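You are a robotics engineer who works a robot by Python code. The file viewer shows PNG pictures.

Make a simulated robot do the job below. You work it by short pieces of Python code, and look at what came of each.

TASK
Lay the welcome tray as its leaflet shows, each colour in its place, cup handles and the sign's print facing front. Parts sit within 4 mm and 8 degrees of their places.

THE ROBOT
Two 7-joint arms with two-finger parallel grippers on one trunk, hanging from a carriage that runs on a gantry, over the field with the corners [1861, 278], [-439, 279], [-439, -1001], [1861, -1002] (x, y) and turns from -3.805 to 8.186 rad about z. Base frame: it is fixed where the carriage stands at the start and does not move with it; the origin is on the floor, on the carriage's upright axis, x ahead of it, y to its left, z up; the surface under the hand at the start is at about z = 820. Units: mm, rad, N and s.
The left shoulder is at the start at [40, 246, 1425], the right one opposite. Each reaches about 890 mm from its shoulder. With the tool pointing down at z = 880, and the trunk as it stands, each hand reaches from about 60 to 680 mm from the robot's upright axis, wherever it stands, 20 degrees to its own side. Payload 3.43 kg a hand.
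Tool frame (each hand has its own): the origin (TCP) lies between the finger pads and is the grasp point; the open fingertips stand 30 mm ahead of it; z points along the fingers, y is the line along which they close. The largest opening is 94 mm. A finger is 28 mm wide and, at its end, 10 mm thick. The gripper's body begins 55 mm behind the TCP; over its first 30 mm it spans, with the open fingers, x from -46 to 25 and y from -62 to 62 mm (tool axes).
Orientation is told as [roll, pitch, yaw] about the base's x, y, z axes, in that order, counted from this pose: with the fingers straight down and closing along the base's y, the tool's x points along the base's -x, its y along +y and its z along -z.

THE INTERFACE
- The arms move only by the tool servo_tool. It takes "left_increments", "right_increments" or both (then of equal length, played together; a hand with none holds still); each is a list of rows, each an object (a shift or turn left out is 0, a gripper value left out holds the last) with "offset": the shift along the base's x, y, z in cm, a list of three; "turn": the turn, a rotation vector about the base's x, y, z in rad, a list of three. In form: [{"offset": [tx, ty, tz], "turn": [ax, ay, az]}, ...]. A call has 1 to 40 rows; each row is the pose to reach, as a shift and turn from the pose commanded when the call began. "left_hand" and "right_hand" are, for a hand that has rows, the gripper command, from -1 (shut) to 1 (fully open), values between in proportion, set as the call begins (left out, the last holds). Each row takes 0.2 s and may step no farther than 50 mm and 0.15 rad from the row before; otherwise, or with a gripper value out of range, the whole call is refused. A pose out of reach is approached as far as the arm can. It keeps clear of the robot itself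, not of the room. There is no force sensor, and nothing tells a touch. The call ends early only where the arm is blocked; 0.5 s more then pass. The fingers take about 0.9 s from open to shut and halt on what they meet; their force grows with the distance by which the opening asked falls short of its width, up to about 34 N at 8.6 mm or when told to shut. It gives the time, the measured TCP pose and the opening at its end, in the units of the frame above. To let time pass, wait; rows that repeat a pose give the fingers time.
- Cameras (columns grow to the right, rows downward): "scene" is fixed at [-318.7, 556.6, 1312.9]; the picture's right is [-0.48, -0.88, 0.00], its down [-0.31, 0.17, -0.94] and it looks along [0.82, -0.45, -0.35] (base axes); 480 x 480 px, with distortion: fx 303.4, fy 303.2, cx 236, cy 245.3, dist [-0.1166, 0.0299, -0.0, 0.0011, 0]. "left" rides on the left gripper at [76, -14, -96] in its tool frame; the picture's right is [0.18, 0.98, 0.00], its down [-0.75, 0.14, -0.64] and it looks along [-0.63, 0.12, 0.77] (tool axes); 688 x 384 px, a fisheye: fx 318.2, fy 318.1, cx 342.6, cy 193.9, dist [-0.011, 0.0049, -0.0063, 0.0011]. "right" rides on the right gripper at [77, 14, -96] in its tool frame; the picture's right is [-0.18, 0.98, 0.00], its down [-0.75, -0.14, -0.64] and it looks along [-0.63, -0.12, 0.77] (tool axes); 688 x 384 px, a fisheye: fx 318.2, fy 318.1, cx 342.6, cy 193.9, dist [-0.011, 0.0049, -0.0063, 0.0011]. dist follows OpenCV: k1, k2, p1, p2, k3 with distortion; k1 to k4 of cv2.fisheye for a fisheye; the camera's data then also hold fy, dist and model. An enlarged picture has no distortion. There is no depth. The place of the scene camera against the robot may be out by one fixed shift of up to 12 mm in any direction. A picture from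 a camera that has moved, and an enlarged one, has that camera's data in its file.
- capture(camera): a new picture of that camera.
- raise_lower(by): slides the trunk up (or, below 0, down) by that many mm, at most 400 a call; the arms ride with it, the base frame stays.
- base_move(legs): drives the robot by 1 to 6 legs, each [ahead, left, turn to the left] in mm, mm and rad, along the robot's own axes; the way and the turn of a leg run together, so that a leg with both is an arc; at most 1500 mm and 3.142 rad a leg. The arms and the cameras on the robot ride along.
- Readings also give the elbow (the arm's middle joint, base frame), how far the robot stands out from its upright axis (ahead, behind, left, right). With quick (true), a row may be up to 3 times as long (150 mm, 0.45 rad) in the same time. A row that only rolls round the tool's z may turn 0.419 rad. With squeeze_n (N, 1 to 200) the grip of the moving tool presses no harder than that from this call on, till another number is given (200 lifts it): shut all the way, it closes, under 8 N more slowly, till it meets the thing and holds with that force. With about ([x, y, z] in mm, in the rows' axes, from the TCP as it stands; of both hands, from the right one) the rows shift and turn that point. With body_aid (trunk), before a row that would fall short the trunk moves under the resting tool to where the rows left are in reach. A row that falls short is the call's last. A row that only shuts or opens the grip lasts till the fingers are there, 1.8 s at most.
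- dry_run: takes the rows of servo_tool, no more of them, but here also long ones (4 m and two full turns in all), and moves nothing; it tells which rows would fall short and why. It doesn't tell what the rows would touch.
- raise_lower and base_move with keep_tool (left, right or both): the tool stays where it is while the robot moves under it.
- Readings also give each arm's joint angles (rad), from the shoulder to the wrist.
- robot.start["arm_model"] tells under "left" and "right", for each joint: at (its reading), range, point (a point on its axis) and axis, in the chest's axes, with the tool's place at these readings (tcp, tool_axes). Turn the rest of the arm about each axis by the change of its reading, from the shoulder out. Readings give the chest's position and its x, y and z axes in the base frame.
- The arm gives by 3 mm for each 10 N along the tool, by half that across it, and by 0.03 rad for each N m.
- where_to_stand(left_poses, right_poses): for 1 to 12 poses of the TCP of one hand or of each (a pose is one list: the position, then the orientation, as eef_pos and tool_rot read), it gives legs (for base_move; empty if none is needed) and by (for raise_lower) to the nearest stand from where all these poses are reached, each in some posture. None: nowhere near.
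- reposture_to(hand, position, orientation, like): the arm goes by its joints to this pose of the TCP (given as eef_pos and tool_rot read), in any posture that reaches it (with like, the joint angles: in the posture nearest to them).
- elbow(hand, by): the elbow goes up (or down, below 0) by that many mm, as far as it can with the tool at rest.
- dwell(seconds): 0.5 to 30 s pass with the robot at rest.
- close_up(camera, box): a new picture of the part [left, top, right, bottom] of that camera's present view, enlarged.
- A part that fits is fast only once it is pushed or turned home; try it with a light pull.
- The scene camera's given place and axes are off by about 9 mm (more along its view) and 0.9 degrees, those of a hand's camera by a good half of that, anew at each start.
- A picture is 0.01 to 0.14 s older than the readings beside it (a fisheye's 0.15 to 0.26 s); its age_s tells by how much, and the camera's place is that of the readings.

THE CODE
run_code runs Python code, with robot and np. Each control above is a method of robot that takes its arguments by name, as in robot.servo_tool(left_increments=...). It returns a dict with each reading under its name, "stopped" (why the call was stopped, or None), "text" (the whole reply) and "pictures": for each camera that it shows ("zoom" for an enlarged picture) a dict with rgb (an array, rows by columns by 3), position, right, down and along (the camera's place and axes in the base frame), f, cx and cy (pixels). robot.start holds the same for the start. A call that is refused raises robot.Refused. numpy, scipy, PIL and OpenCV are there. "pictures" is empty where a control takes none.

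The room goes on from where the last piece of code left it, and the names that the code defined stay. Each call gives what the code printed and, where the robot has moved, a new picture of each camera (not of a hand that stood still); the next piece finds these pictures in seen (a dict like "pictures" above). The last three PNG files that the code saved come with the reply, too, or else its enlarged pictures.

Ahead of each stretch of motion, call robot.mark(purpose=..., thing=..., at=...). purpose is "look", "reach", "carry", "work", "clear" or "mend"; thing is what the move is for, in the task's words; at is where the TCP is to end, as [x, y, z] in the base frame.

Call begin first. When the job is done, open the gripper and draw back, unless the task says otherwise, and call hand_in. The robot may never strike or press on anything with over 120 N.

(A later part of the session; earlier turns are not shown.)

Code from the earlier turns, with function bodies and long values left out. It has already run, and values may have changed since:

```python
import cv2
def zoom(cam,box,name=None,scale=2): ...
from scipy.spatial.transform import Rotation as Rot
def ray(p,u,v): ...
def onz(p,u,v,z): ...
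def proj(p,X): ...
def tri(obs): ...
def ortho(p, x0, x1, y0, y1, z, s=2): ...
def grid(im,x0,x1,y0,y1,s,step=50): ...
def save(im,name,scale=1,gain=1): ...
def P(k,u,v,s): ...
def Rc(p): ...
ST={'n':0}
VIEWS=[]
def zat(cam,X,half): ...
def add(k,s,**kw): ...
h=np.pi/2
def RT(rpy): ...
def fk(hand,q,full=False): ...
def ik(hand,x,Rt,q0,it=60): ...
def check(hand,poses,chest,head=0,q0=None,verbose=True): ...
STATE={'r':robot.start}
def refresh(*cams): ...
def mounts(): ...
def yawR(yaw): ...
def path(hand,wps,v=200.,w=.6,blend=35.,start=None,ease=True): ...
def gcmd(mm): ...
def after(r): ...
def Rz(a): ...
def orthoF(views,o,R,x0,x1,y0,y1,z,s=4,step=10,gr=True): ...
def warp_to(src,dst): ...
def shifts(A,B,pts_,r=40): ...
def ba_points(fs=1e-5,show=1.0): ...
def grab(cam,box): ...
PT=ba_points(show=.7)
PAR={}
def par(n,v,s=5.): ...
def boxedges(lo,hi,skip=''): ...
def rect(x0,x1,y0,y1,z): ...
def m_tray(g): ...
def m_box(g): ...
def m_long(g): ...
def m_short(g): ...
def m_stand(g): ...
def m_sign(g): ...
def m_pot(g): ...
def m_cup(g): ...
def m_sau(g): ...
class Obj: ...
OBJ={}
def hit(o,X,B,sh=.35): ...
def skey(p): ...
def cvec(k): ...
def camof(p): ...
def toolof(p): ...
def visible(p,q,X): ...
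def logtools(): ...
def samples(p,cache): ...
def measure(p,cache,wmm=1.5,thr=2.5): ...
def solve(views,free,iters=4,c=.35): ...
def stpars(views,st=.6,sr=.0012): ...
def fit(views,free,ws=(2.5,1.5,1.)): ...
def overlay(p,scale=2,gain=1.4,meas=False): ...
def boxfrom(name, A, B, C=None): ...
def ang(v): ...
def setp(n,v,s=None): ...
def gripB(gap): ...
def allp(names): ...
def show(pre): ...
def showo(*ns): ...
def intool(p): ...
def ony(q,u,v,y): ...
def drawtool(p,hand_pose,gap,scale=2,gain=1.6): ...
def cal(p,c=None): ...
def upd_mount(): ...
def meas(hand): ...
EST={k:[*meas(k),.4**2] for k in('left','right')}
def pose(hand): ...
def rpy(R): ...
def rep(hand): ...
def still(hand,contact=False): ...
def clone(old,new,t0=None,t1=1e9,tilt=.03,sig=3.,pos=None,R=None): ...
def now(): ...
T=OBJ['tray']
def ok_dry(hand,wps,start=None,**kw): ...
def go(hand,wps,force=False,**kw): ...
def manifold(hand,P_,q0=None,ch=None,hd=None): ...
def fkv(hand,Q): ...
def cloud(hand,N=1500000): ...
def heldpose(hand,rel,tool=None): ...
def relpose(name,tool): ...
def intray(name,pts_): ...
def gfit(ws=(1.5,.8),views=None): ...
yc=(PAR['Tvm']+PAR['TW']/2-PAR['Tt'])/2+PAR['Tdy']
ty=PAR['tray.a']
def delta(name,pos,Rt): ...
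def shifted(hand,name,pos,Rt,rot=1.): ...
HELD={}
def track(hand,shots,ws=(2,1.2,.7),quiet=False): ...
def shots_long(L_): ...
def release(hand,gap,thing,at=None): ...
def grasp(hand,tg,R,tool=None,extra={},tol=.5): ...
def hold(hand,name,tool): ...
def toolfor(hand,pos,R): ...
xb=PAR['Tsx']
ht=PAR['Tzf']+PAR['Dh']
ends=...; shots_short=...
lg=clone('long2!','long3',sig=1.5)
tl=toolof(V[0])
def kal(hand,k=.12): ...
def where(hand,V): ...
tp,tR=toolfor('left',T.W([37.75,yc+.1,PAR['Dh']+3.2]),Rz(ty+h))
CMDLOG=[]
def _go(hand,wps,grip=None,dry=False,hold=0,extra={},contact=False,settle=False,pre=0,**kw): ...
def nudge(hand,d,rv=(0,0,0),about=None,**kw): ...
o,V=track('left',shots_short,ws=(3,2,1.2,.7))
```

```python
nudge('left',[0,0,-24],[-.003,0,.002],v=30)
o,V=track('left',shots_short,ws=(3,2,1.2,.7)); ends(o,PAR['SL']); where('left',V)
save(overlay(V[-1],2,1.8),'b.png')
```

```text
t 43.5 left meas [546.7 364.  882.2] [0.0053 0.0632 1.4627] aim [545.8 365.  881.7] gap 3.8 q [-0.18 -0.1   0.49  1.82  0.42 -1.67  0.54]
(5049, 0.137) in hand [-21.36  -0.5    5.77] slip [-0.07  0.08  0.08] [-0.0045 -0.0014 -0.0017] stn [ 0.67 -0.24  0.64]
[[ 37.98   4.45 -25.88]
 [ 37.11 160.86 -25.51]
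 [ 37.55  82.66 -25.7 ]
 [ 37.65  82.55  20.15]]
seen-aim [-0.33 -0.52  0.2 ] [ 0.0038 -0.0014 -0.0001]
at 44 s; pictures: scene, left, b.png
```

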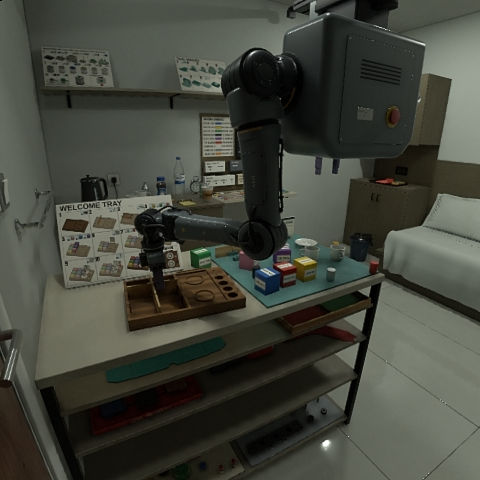

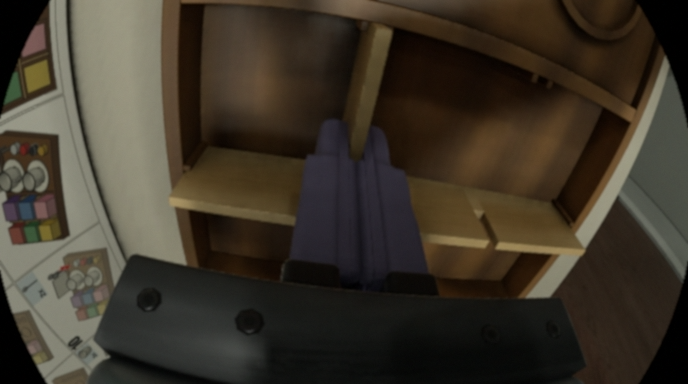

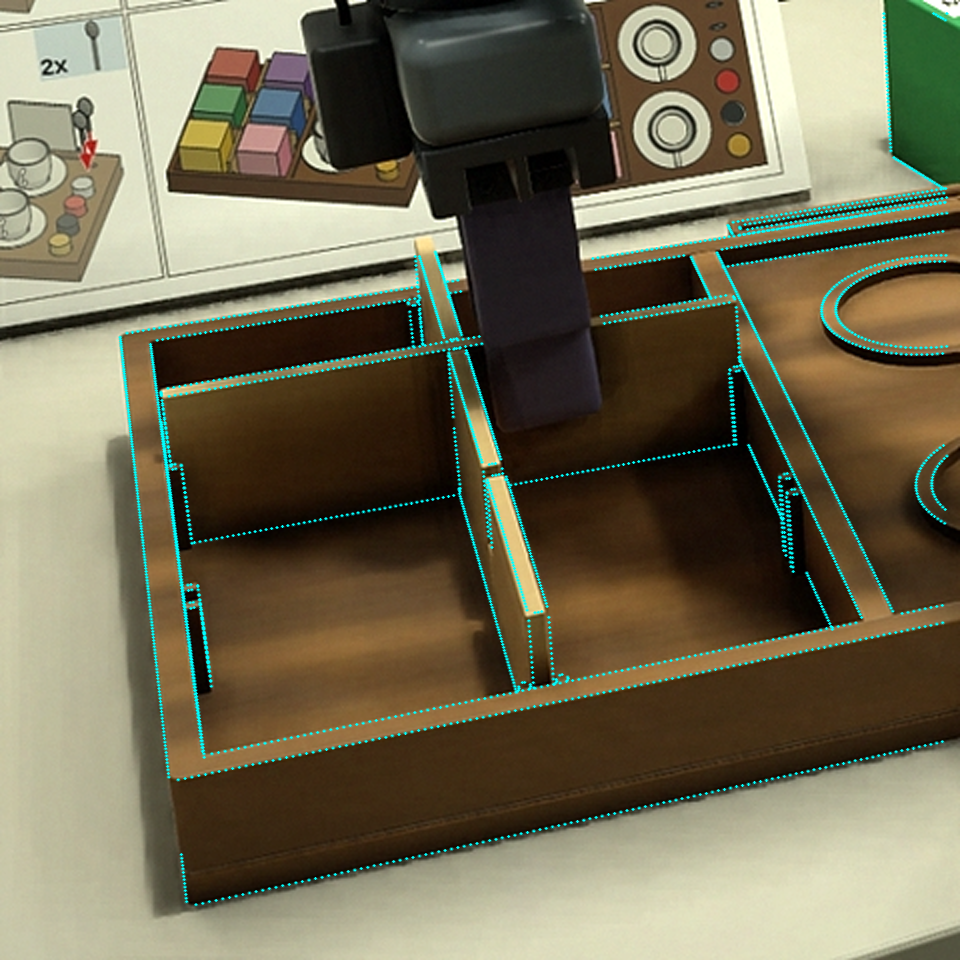

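```python
def path(hand,wps,v=200.,w=.6,blend=35.,start=None,ease=True):
    p0,Rs=pose(hand) if start is None else start
    Ps=[p0]+[np.array(a[0],float) for a in wps]; Rr=[Rs]
    for a in wps: Rr.append(Rr[-1] if a[1] is None else a[1])
    D=[];Q=[]; dt=.005
    for i in range(len(Ps)-1):
        vs=wps[i][2] if len(wps[i])>2 else v
        rv=Rot.from_matrix(Rr[i+1]@Rr[i].T).as_rotvec()
        n=max(2,int(np.ceil(max(np.linalg.norm(Ps[i+1]-Ps[i])/vs,np.linalg.norm(rv)/w)/dt))); s=np.arange(n)/n
        D+=list(Ps[i]+s[:,None]*(Ps[i+1]-Ps[i])); Q+=list((Rot.from_rotvec(s[:,None]*rv)*Rot.from_matrix(Rr[i])).as_quat())
    D.append(Ps[-1]); Q.append(Rot.from_matrix(Rr[-1]).as_quat()); D=np.array(D); Q=np.array(Q)
    for i in range(1,len(Q)):
        if Q[i]@Q[i-1]<0: Q[i]=-Q[i]
    n=len(D)
    if len(wps)>1 and blend>0:
        D2=D.copy(); Q2=Q.copy()
        for i in range(n):
            k=int(min(blend,i,n-1-i)); D2[i]=D[i-k:i+k+1].mean(0); Q2[i]=Q[i-k:i+k+1].mean(0)
        D,Q=D2,Q2
    N=max(1,int(np.ceil((n-1)*dt/.2)))
    wt=np.r_[.55,np.ones(N-1),.6,.25] if ease and N>=3 else np.ones(N)
    idx=np.round(np.cumsum(wt)/wt.sum()*(n-1)).astype(int)
    return [{'offset':[float(a) for a in (D[i]-p0)/10],'turn':[float(a) for a in Rot.from_matrix(Rot.from_quat(Q[i]).as_matrix()@Rs.T).as_rotvec()]} for i in idx]
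p,R=pose('left'); S=OBJ['sh2']; tg=S.W([-22,0,9])+[-.6,0,0]; Rg=yawR(PAR['sh2.a'])
wps=[(p+[0,0,65],None),(tg+[0,0,75],Rg),(tg+[0,0,20],None),(tg,None,60)]
print(ok_dry('left',wps,blend=25))
release('left',24,'short divider',p+[0,0,65])
robot.mark(purpose='reach',thing='short divider',at=list(map(float,tg)))
go('left',wps,blend=25,settle=True)
zat('left',[S.W([-78,0,0]),S.W([0,0,-40])],25); zat('left',[[600,0,890],[560,160,855]],30); zat('scene',[T.W([0,80,0])],130)
lg=clone('long3','long4',sig=1.5); s1=[x for x in OBJ.values() if x.name=='sh1!'][0]
V=now(); print(fit(V,stpars(V)+lg.pp+s1.pp,ws=(2,1,.7))); where('left',V); print(toolof(V[0])[0]-tg)
print(np.round(intray('long4',[[-111,0,-PAR['Dh']],[111,0,-PAR['Dh']],[-37.5,0,0],[-37.5,0,-23]]),2)); ends(s1,PAR['SL'])
```

```text
(True, 'every row is in reach')
t 44.5 left meas [546.7 363.9 882.1] [0.0054 0.0632 1.4627] aim [545.8 365.  881.7] gap 23.8 q [-0.18 -0.1   0.49  1.82  0.42 -1.67  0.54]
t 49.6 left meas [741.  -18.5 880.6] [ 0.003  -0.0014  1.5653] aim [741.  -18.9 881.5] gap 23.8 q [ 0.32 -0.17 -0.45  1.17  0.23 -1.53  1.8 ]
(2434, 0.1)
seen-aim [ 1.15 -0.28 -0.68] [ 0.0006  0.0013 -0.006 ]
[ 1.1457901  -0.38256833 -0.77545842]
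[[-110.14   83.62  -26.54]
 [ 111.86   82.58  -25.81]
 [ -36.79   83.19   19.55]
 [ -36.72   83.23   -3.45]]
[[ 40.15   4.23 -26.94]
 [ 37.12 160.61 -25.83]
 [ 38.64  82.42 -26.38]
 [ 38.45  82.09  19.46]]
at 50 s; pictures: scene, left, 336_zoom.png, 337_zoom.png, 338_zoom.png
```

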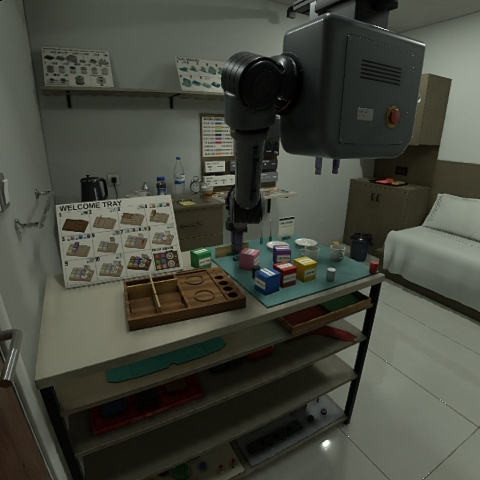

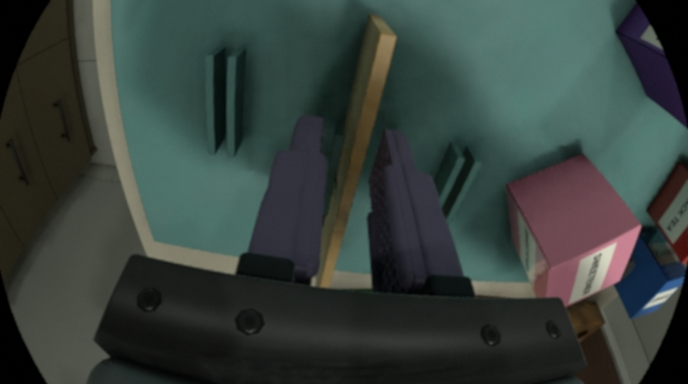

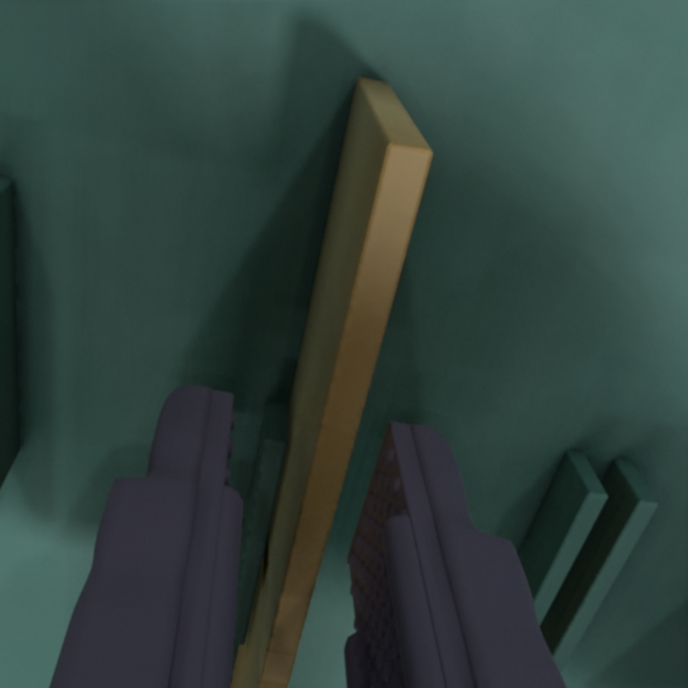

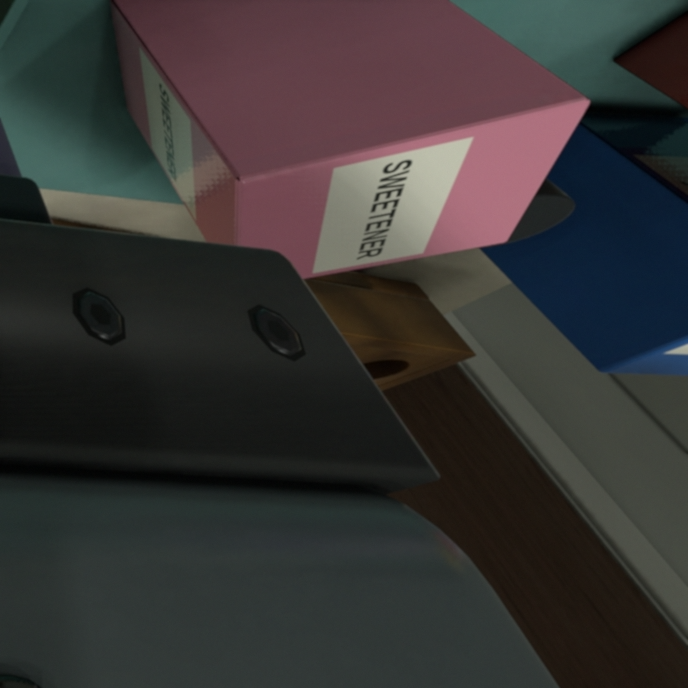

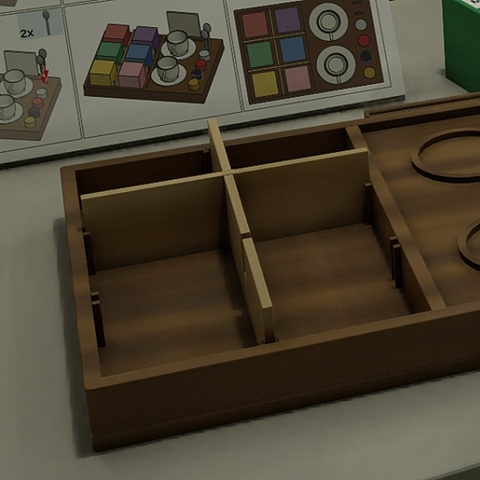

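```python
tl=toolof(V[0])
go('left',[],grip='shut',contact=True)
hold('left','sh2',(tl[0]-[1.1,0,0],yawR(PAR['sh2.a'])))
assert STATE['r']['left_finger_gap']<5.5
p,R=pose('left'); tp,tR=toolfor('left',T.W([-37.25,yc+.1,ht+PAR['Dh']+5]),Rz(ty+h)); print(tp)
wps=[(p+[0,0,25],None,100),(p+[0,0,85],None),(tp+[0,0,30],tR),(tp,None,50)]
robot.mark(purpose='carry',thing='short divider',at=list(map(float,tp)))
go('left',wps,blend=30,settle=True)
def shots_short(S):
    zat('left',[S.W([-78,0,0]),S.W([-30,0,-45])],22); grab('left',[200,0,520,140]); zat('left',[T.W([100,0,0]),T.W([100,160,0])],25); zat('left',[T.W([-110,0,0]),T.W([-110,160,0])],25)
    zat('scene',[S.W([-60,0,-30])],55); zat('scene',[S.W([50,0,-30])],55); zat('scene',[T.W([0,80,0])],130)
o,V=track('left',shots_short,ws=(3,2,1.2,.7)); 
V2=[p for p in VIEWS if p['st']>=lg.t0]; print(fit(V2,stpars(V2)+o.pp+lg.pp+s1.pp,ws=(1.2,.7)))
ends(o,PAR['SL']); where('left',V)
print(np.round(intray('long4',[[-111,0,-PAR['Dh']],[111,0,-PAR['Dh']],[-37.5,0,0],[-37.5,0,-23]]),2)); ends(s1,PAR['SL'])
save(overlay(V[1],1.2),'a.png')
```

```text
t 50.3 left meas [740.3 -18.9 880.7] [ 0.004  -0.0008  1.5661] aim [741.  -18.9 881.5] gap 3.8 q [ 0.32 -0.17 -0.45  1.17  0.23 -1.53  1.8 ]
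[470.81937408 371.53495118 933.80781776]
t 55.1 left meas [469.5 371.3 934.4] [ 0.0053 -0.001   1.4624] aim [470.7 371.5 933.9] gap 3.7 q [-0.36 -0.21  0.6   2.13  0.24 -1.72  0.6 ]
(5015, 0.093) in hand [-22.11  -0.61   7.71] slip [ 0.27 -0.04 -0.5 ] [ 0.0002  0.0037 -0.0026] stn [-0.2  -0.16  1.66]
(8013, 0.093)
[[-38.14   4.59  25.9 ]
 [-38.03 161.    25.41]
 [-38.09  82.8   25.66]
 [-37.98  82.94  71.5 ]]
seen-aim [-0.67  0.16  0.03] [-0.      0.0024 -0.0031]
[[-111.03   83.64  -26.05]
 [ 110.97   82.61  -25.6 ]
 [ -37.62   83.21   19.95]
 [ -37.57   83.26   -3.05]]
[[ 37.95   4.11 -26.14]
 [ 37.07 160.52 -25.8 ]
 [ 37.51  82.32 -25.97]
 [ 37.55  82.22  19.87]]
at 55 s; pictures: scene, left, a.png
```

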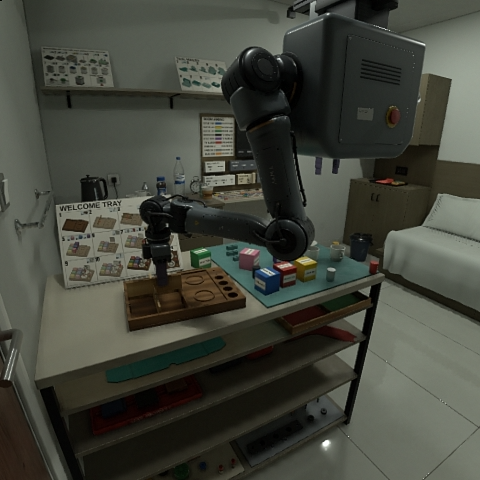

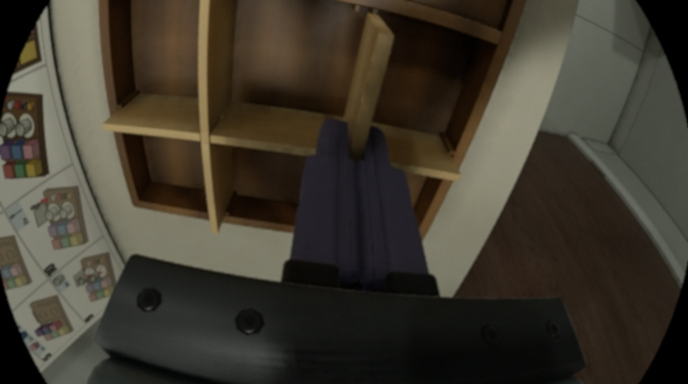

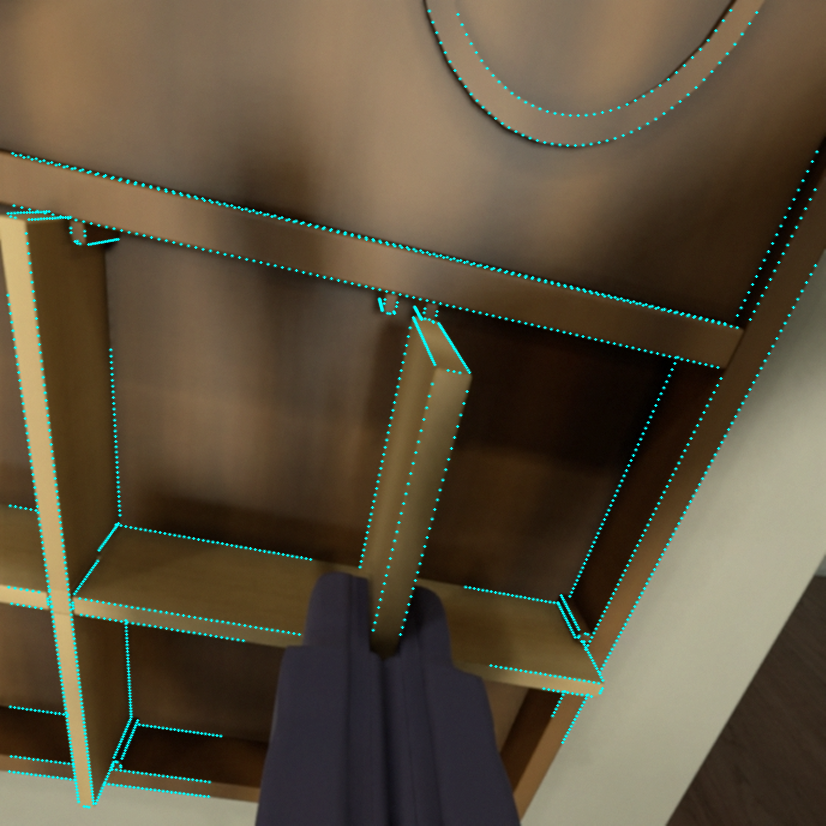

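```python
robot.mark(purpose='work',thing='short divider',at=[471,371.8,882])
p,R=pose('left'); d=Rz(ty)@[.45,.3,0]
go('left',[(p+d+[0,0,-4],None,10),(p+d+[0,0,-22.5],None,25)],blend=5,settle=True,contact=True,ease=False)
o,V=track('left',shots_short,ws=(3,2,1.2,.7)); ends(o,PAR['SL']); where('left',V)
```

```text
t 57.2 left meas [471.4 371.3 913.3] [ 0.005  -0.0013  1.4631] aim [471.2 371.8 911.4] gap 3.7 q [-0.35 -0.22  0.61  2.07  0.24 -1.66  0.58]
(5690, 0.101) in hand [-22.15  -0.67   7.8 ] slip [-0.04 -0.07  0.08] [ 0.     -0.0002  0.0016] stn [-0.67  0.98 -0.01]
[[-36.66   4.63   4.65]
 [-36.29 161.04   4.09]
 [-36.48  82.84   4.37]
 [-36.36  83.    50.21]]
seen-aim [ 0.41 -0.12  1.27] [-0.0002  0.0025 -0.003 ]
at 57 s; pictures: scene, left, 369_zoom.png, 370_zoom.png, 371_zoom.png
```

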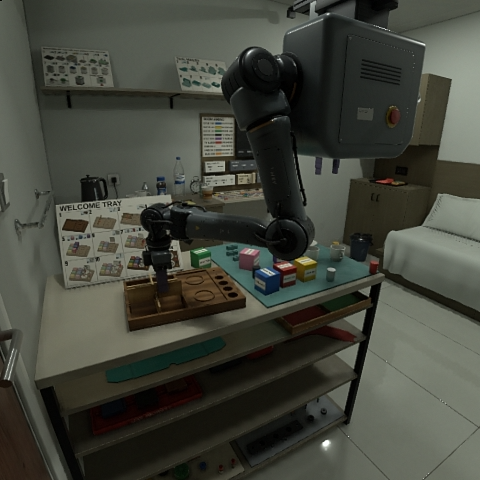

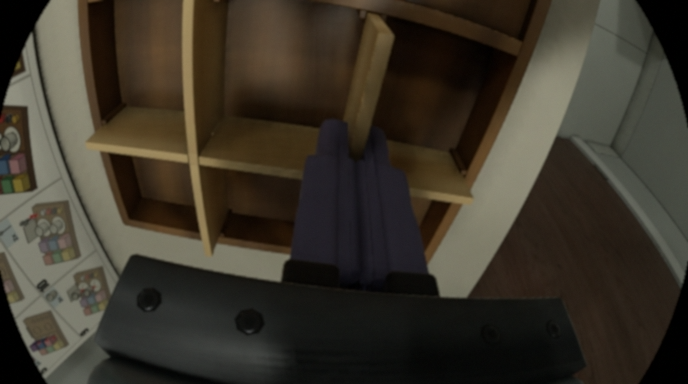

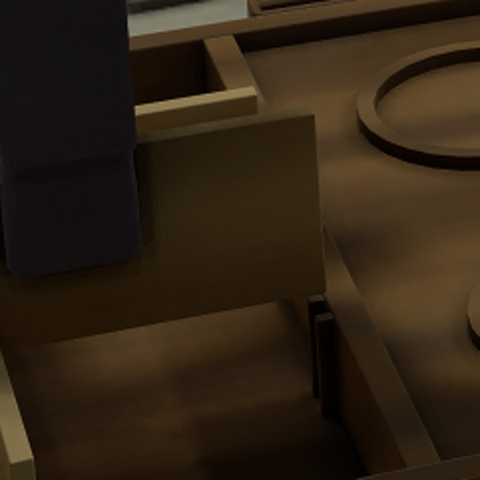

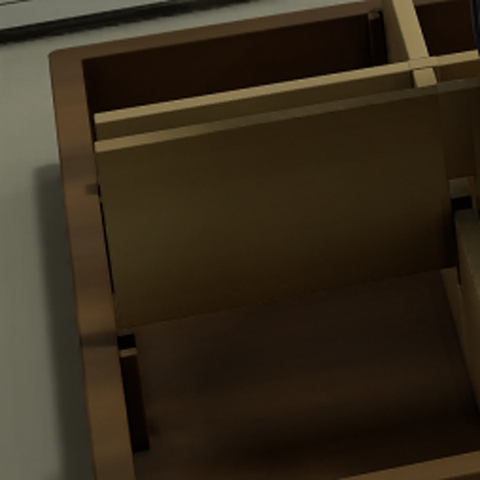

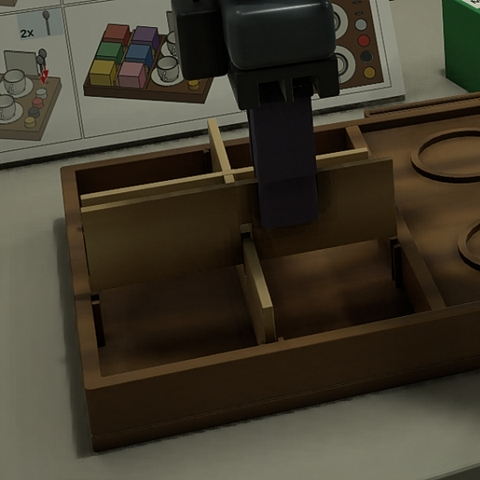

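```python
p,R=pose('left'); d=Rz(ty)@[-.75,.1,0]
go('left',[(p+d+[0,0,-2],Rz(.002)@R,10),(p+d+[0,0,-6.3],None,10)],blend=5,settle=True,contact=True,ease=False)
o,V=track('left',shots_short,ws=(3,2,1.2,.7)); ends(o,PAR['SL']); where('left',V)
```

```text
t 58.6 left meas [470.3 372.4 907.9] [0.0047 0.0072 1.4603] aim [470.4 371.9 905.1] gap 3.7 q [-0.35 -0.21  0.6   2.05  0.3  -1.66  0.52]
(5566, 0.113) in hand [-22.43  -0.81   7.81] slip [-0.28 -0.14  0.01] [0.0013 0.0025 0.0042] stn [-0.2  0.3 -0.2]
[[-38.35   4.58   0.47]
 [-37.06 160.97  -1.85]
 [-37.71  82.78  -0.69]
 [-37.63  83.46  45.15]]
seen-aim [-0.28  0.02  2.72] [-0.009   0.0028 -0.0066]
at 59 s; pictures: scene, left, 384_zoom.png, 385_zoom.png, 386_zoom.png
```

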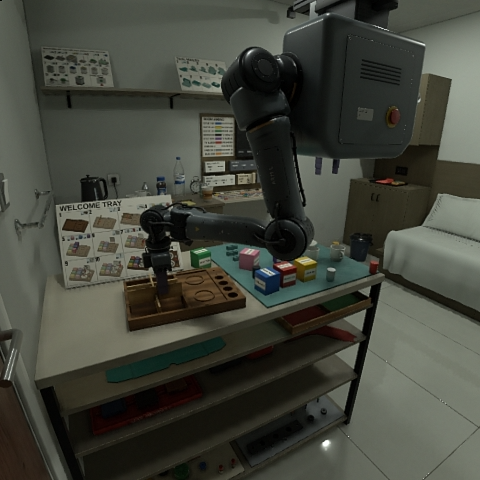

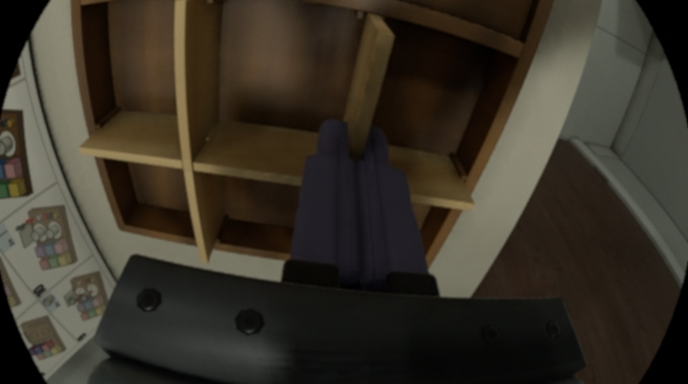

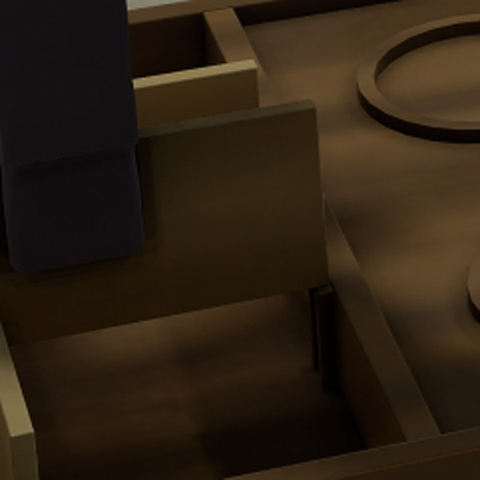

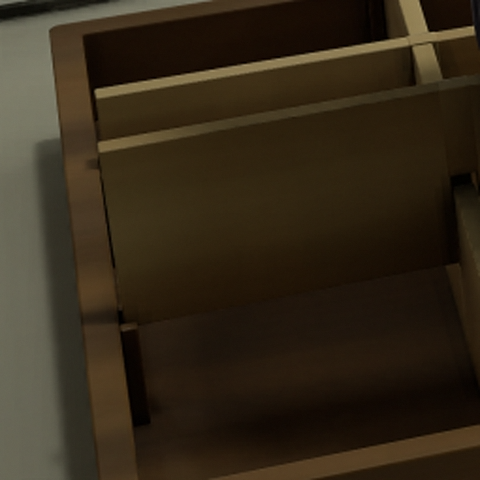

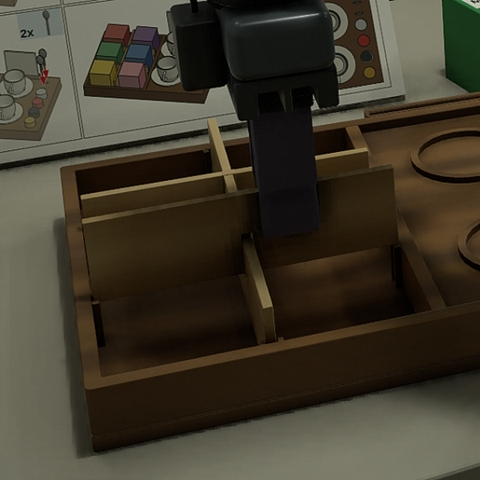

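```python
nudge('left',[.8,0,0],[0,0,.007],hold=1)
o,V=track('left',shots_short,ws=(3,2,1.2,.7)); ends(o,PAR['SL']); where('left',V)
save(overlay(V[0],1,1.8),'b.png')
```

```text
t 59.6 left meas [470.2 372.4 907.9] [0.0029 0.0096 1.4654] aim [471.2 371.9 905.1] gap 3.7 q [-0.34 -0.22  0.6   2.05  0.31 -1.66  0.52]
(5559, 0.113) in hand [-22.46  -0.88   7.87] slip [-0.03 -0.07  0.06] [-0.0004  0.0006  0.0023] stn [-0.22  0.29 -0.24]
[[-38.25   4.62   0.46]
 [-37.22 161.01  -2.06]
 [-37.73  82.82  -0.8 ]
 [-37.7   83.55  45.04]]
seen-aim [-1.15  0.09  2.68] [-0.0096  0.0013 -0.0096]
at 60 s; pictures: scene, b.png
```

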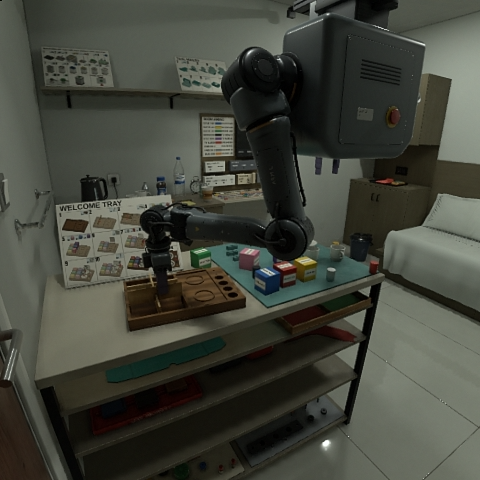

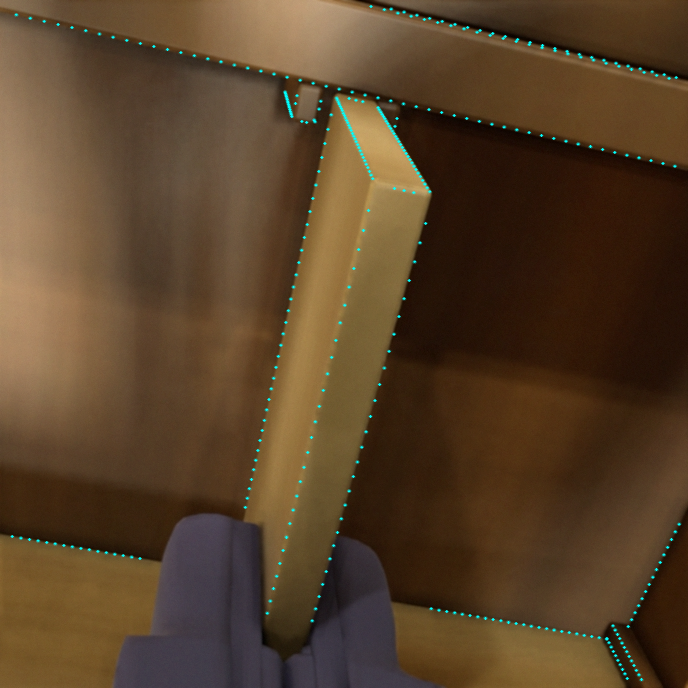

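```python
nudge('left',[.5,.2,.9],[0,0,.003],hold=1)
o,V=track('left',shots_short,ws=(3,2,1.2,.7)); ends(o,PAR['SL']); where('left',V)
save(overlay(V[0],1,1.8),'b.png')
```

```text
t 60.7 left meas [470.8 371.8 906. ] [ 0.0053 -0.0033  1.4725] aim [471.7 372.  906. ] gap 3.7 q [-0.35 -0.21  0.58  2.05  0.31 -1.65  0.55]
(5422, 0.109) in hand [-22.45  -0.92   7.89] slip [ 0.02 -0.04  0.02] [-0.0015 -0.0005 -0.    ] stn [ 0.09 -0.23  0.04]
[[-36.99   5.    -2.  ]
 [-37.19 161.41  -2.58]
 [-37.09  83.21  -2.29]
 [-36.93  83.38  43.55]]
seen-aim [-0.72 -0.37  0.05] [ 0.0023  0.0027 -0.0048]
at 61 s; pictures: scene, b.png
```

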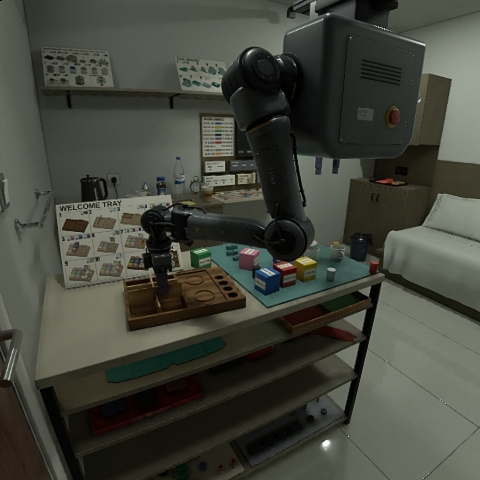

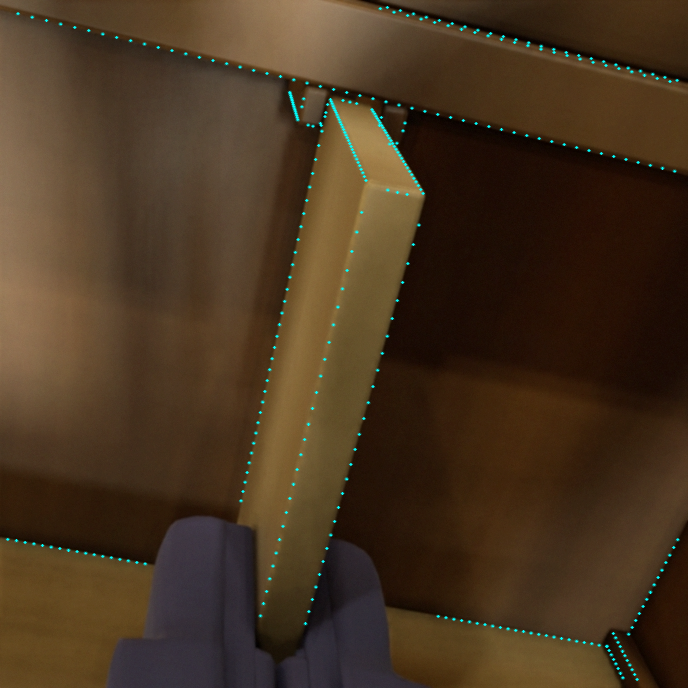

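```python
p,R=pose('left'); d=Rz(ty)@[-1.2,0,0]
go('left',[(p+d+[0,0,-.7],Rz(-.005)@R,4),(p+d+[0,0,-5],None,12),(p+d+[0,0,-24.8],None,30)],blend=5,settle=True,contact=True,ease=False)
o,V=track('left',shots_short,ws=(3,2,1.2,.7)); ends(o,PAR['SL']); where('left',V)
save(overlay(V[-1],2,1.8),'b.png')
```

```text
t 62.9 left meas [471.7 371.8 883.3] [ 0.004  -0.0026  1.471 ] aim [470.6 372.1 881.2] gap 3.7 q [-0.33 -0.23  0.61  1.98  0.31 -1.58  0.52]
(5053, 0.113) in hand [-22.47  -1.02   7.96] slip [-0.02 -0.1   0.07] [-0.0074  0.0008 -0.    ] stn [ 1.47 -0.12  1.47]
[[-37.39   5.23 -25.63]
 [-37.39 161.65 -26.37]
 [-37.39  83.44 -26.  ]
 [-36.95  83.66  19.84]]
seen-aim [ 0.31 -0.11  1.21] [ 0.0022  0.0014 -0.0011]
at 63 s; pictures: scene, left, b.png
```

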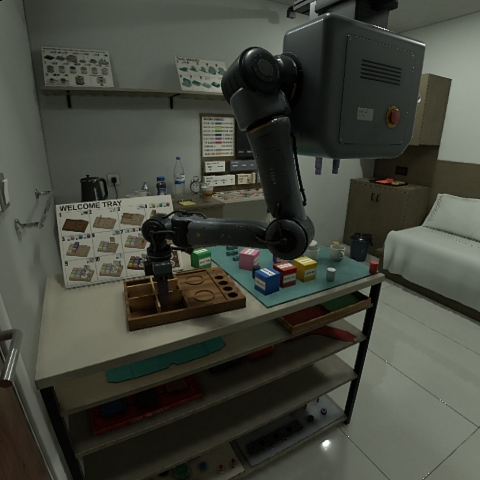

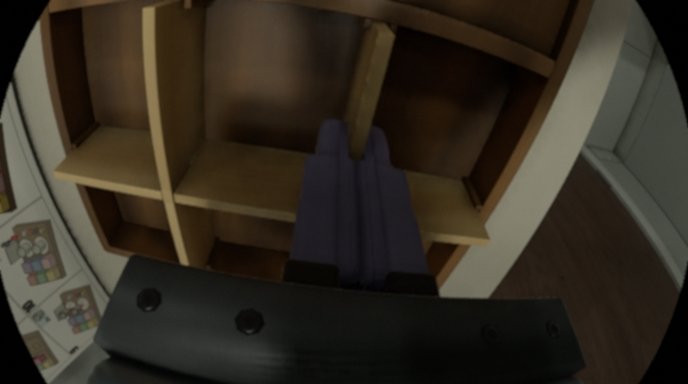

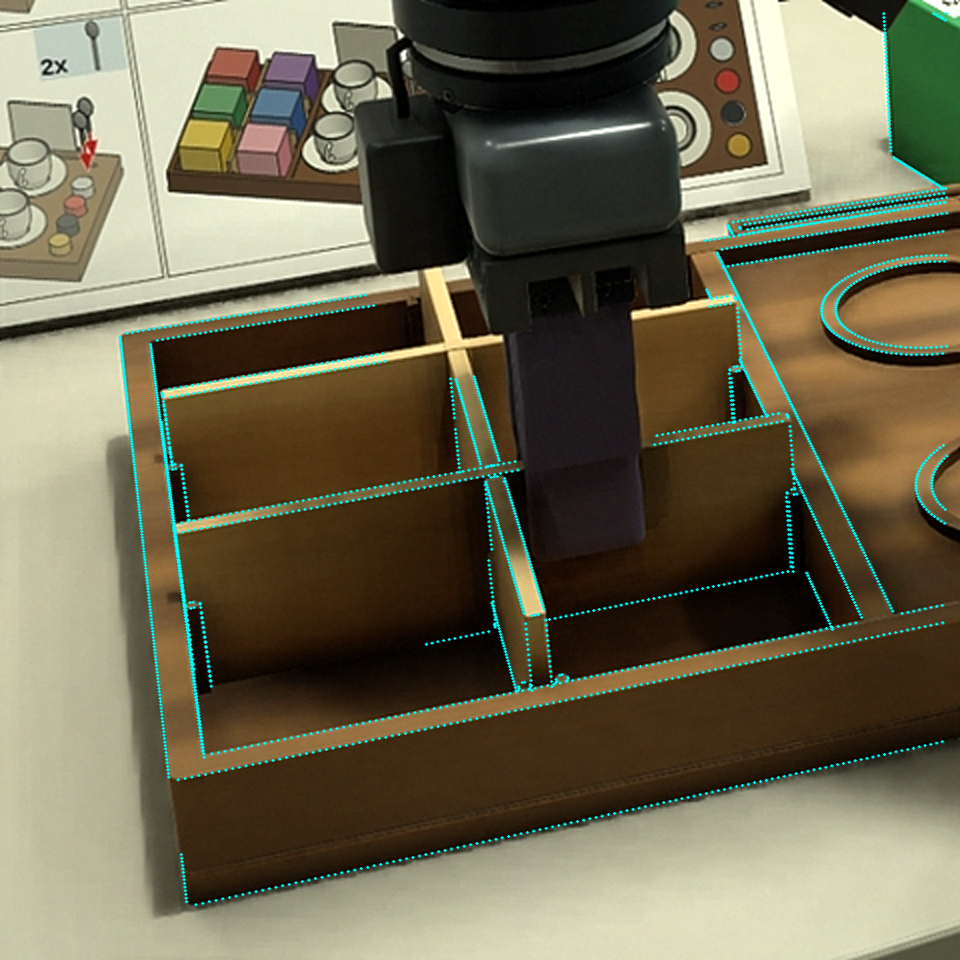

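```python
cands=[p for p in VIEWS if p['cam']=='left' and p['st']==0]
z=grab('left',[0,0,100,100]) if False else None
# leaflet plane from its corners
A,B,C=PT['lBL']-[0,0,6],PT['lBR']-[0,0,6],PT['lTL']-[0,0,6]; n=np.cross(B-A,C-A); n/=np.linalg.norm(n)
def onplane(p,u,v):
    q=camof(p); d=ray(q,u,v); return q['position']+d*((A-q['position'])@n)/(d@n)
ex=(B-A)/np.linalg.norm(B-A); ey=np.cross(n,ex); ey*=np.sign(ey[2])
cc=A+ex*358+ey*48
best=[]
for p in VIEWS:
    q=camof(p); uv=proj(q,[cc+ex*a+ey*b for a in(-45,45) for b in(-35,35)])
    if (uv>0).all() and (uv<p['rgb'].shape[0]).all() and (cc-q['position'])@q['along']>0: best.append((round(cv2.contourArea(uv[[0,1,3,2]].astype('float32'))**.5),p['cam'],p['st'],VIEWS.index(p) if False else id(p)))
best=sorted(best)[::-1]; print([b[:3] for b in best[:12]])
ims=[]
for b in [x for x in best if x[1]=='scene' and x[2]==0][:1]+[x for x in best if x[1]=='left'][:1]:
    p=[x for x in VIEWS if id(x)==b[3]][0]
    ims.append(orthoF([p],cc,np.stack([ey,-ex,n],1),-45,45,-55,55,0,8))
save(np.vstack(ims),'a.png',1,1.6)
```

```text
[(96, 'left', 0), (94, 'left', 0), (75, 'scene', 0), (68, 'scene', 0), (55, 'left', 0), (43, 'left', 8), (29, 'right', 0), (23, 'left', 6), (5, 'left', 3)]
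at 63 s; pictures: a.png
```

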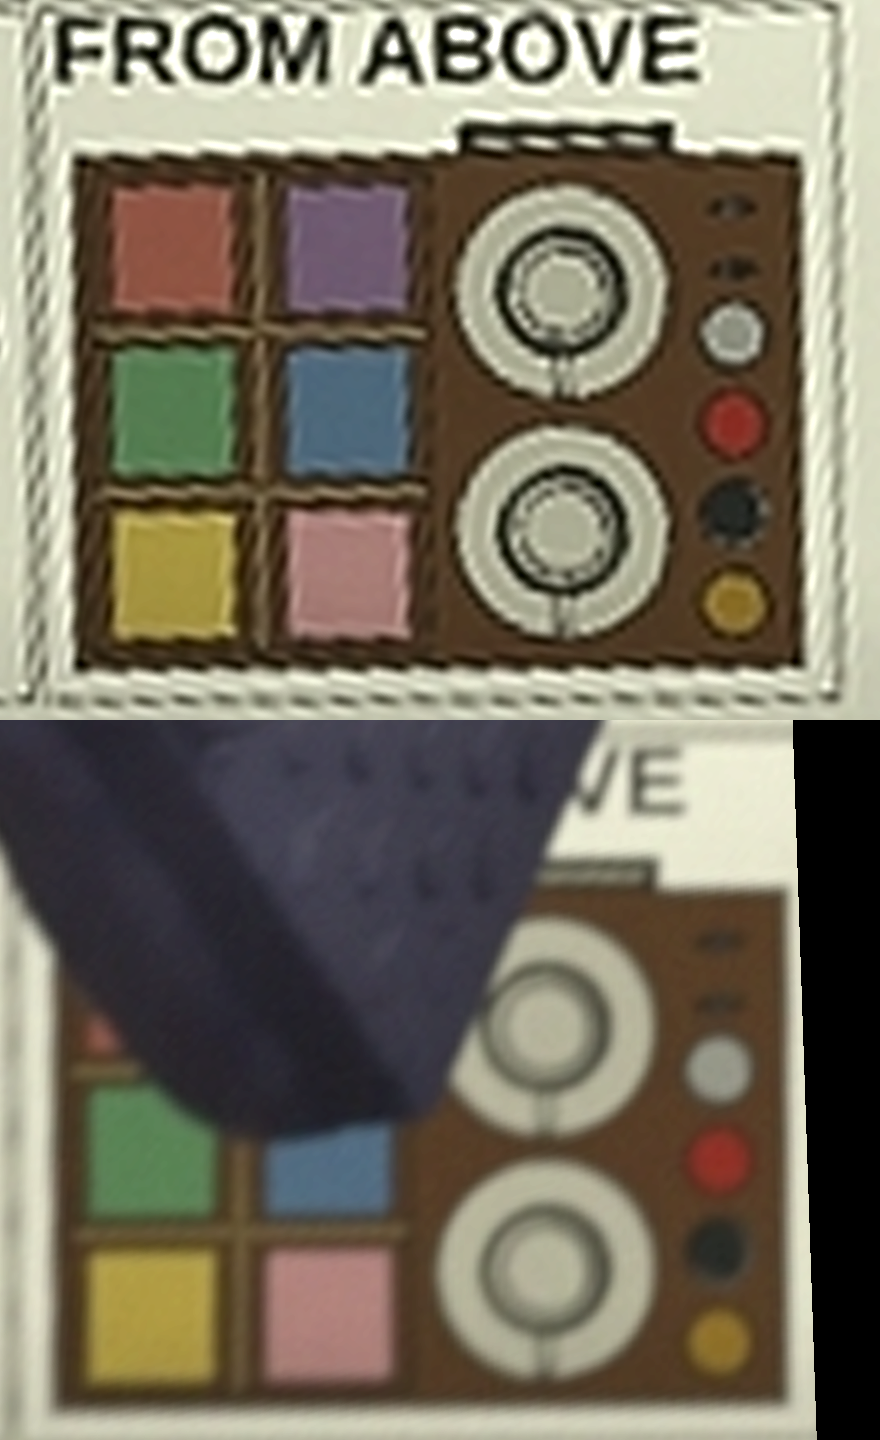

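```python
CELL={'yellow':(-76,123.7),'green':(0,123.7),'red':(76,123.7),'pink':(-76,42.2),'blue':(0,42.2),'purple':(76,42.2)}
def tryways(hand,ways,**kw):
    for wps in ways:
        ok,t=ok_dry(hand,wps,**kw)
        if ok: return wps
        print('no:',t[:200])
    raise RuntimeError('no way')
p,R=pose('left'); B=OBJ['yellow']; tg=B.W([0,0,14]); Rg=yawR(PAR['yellow.a'])
wps=tryways('left',[[(p+[0,0,62],None),(tg+[0,0,48],Rg),(tg+[0,0,15],None,120),(tg,None,70)],[(p+[0,0,62],None),([540,150,955],yawR(.7)),(tg+[0,0,48],Rg),(tg+[0,0,15],None,120),(tg,None,70)]],blend=25)
release('left',24,'short divider',p+[0,0,62])
robot.mark(purpose='reach',thing='yellow box',at=list(map(float,tg)))
# first out of the cell with a narrow hand, then open on the way
rows_up=[(p+[0,0,40],None)]
go('left',rows_up,ease=False,v=140)
wps[0]=(p+[0,0,62],None)
go('left',wps,blend=25,grip=68,settle=True)
zat('left',[B.W([0,0,0])],55); zat('left',[[576,-131,890],[600,3,890]],40); zat('scene',[T.W([0,80,0])],130)
V=now(); print(fit(V,stpars(V),ws=(2,1,.7))); where('left',V); print(toolof(V[0])[0]-tg)
save(overlay(V[0],1.2),'a.png')
```

```text
t 63.7 left meas [470.8 372.6 881.8] [ 0.0039 -0.0032  1.4716] aim [470.6 372.1 881.2] gap 24.1 q [-0.33 -0.23  0.61  1.98  0.31 -1.58  0.52]
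t 64.5 left meas [470.7 372.2 922.1] [ 0.0038 -0.0037  1.4726] aim [470.6 372.1 921.3] gap 24.1 q [-0.37 -0.17  0.54  2.09  0.4  -1.7   0.51]
STOPPED stopped in row 18 (left hand): the arm was blocked; the commanded pose is now the measured one
time: 68.4
left_eef_pos: [432.8, -128.0, 924.0]
left_tool_rot: [-0.001, -0.001, -0.001]
left_finger_gap: 68.3
left_joint angles: [-0.082, 0.072, -1.068, 1.84, -0.211, -1.74, 1.271]
left_elbow: [271.6, 194.9, 1085.9]
right_eef_pos: [711.7, -462.8, 1175.6]
right_tool_rot: [0.001, -0.001, 0.003]
right_finger_gap: 94.0
right_joint angles: [-0.733, 2.278, 0.384, 1.831, -0.981, 0.37, 2.335]
right_elbow: [459.2, -544.6, 1575.7]
left joints allow a turn about the tool's z of: [1.745, -2.618]
trunk travel left (down, up): [-657.0, 124.0]
robot x, y, heading: [243.2, -49.6, 0.001]
stands out: [518.0, 94.0, 319.0, 580.0]
chest position: [246.5, -50.2, 1424.5]
chest axes: [[1.0, 0.0047, 0.0], [-0.0047, 1.0, 0.0], [0.0, 0.0, 1.0]]
stopped in row 18 (left hand): the arm was blocked; the commanded pose is now the measured one
t 68.9 left meas [ 432.9 -128.   923.9] [-0.0006  0.0006 -0.0022] aim [ 432.9 -127.9  923.9] gap 68.4 q [-0.08  0.07 -1.07  1.84 -0.21 -1.74  1.27]
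Traceback (most recent call last):
  File "code59", line 17, in <module>
    go('left',wps,blend=25,grip=68,settle=True)
    ~~^^^^^^^^^^^^^^^^^^^^^^^^^^^^^^^^^^^^^^^^^
  File "code30", line 10, in go
    return _go(hand,wps,**kw)
  File "code49", line 18, in _go
    if r['stopped']: raise RuntimeError(r['stopped'])
                     ^^^^^^^^^^^^^^^^^^^^^^^^^^^^^^^^
RuntimeError: stopped in row 18 (left hand): the arm was blocked; the commanded pose is now the measured one
at 69 s; pictures: scene, left
```

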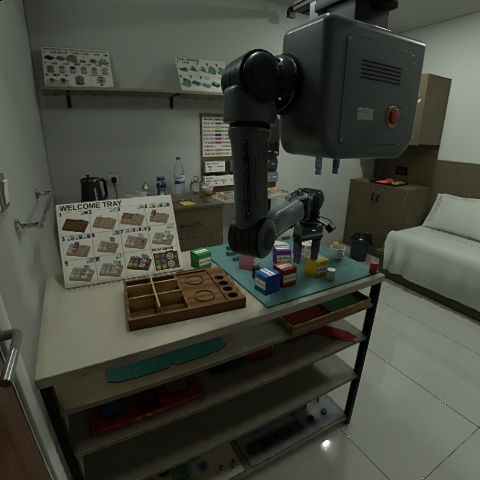

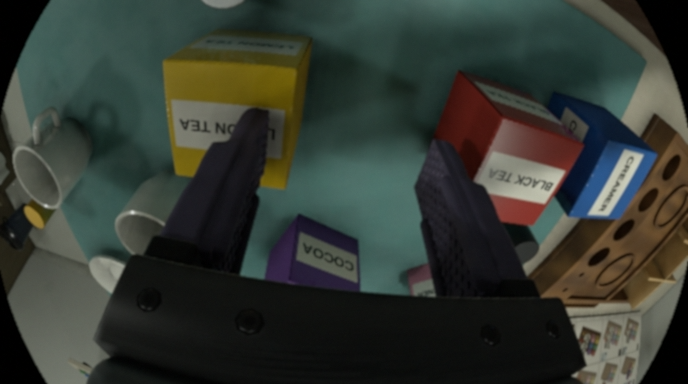

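```python
a=zat('scene',[[430,-130,880]],140); b=zat('left',[[432,-172,880]],60); c_=zat('left',[[432,0,880]],70)
save(overlay(a,2),'a.png'); save(overlay(b,1.2),'b.png'); save(overlay(c_,1),'c.png')
st,hand,rows,_=CMDLOG[-1]
print(np.round([np.r_[np.array(r['offset'])*10+[470.6,372.1,921.3],r['turn'][2]+1.47] for r in rows],2))
```

```text
[[ 470.21  367.23  937.44    1.46]
 [ 467.7   335.24  944.01    1.36]
 [ 464.74  297.38  944.85    1.25]
 [ 461.86  260.52  945.67    1.14]
 [ 458.9   222.67  946.51    1.03]
 [ 455.95  184.81  947.35    0.92]
 [ 452.99  146.96  948.19    0.81]
 [ 450.03  109.1   949.03    0.69]
 [ 447.07   71.25  949.87    0.58]
 [ 444.11   33.39  950.71    0.47]
 [ 441.23   -3.47  951.53    0.36]
 [ 438.27  -41.32  952.37    0.25]
 [ 435.32  -79.18  953.21    0.14]
 [ 432.54 -114.69  952.59    0.03]
 [ 431.58 -127.    937.47   -0.  ]
 [ 431.58 -127.    917.95   -0.  ]
 [ 431.58 -127.    909.41   -0.  ]
 [ 431.58 -127.    906.27   -0.  ]]
at 69 s; pictures: a.png, b.png, c.png
```

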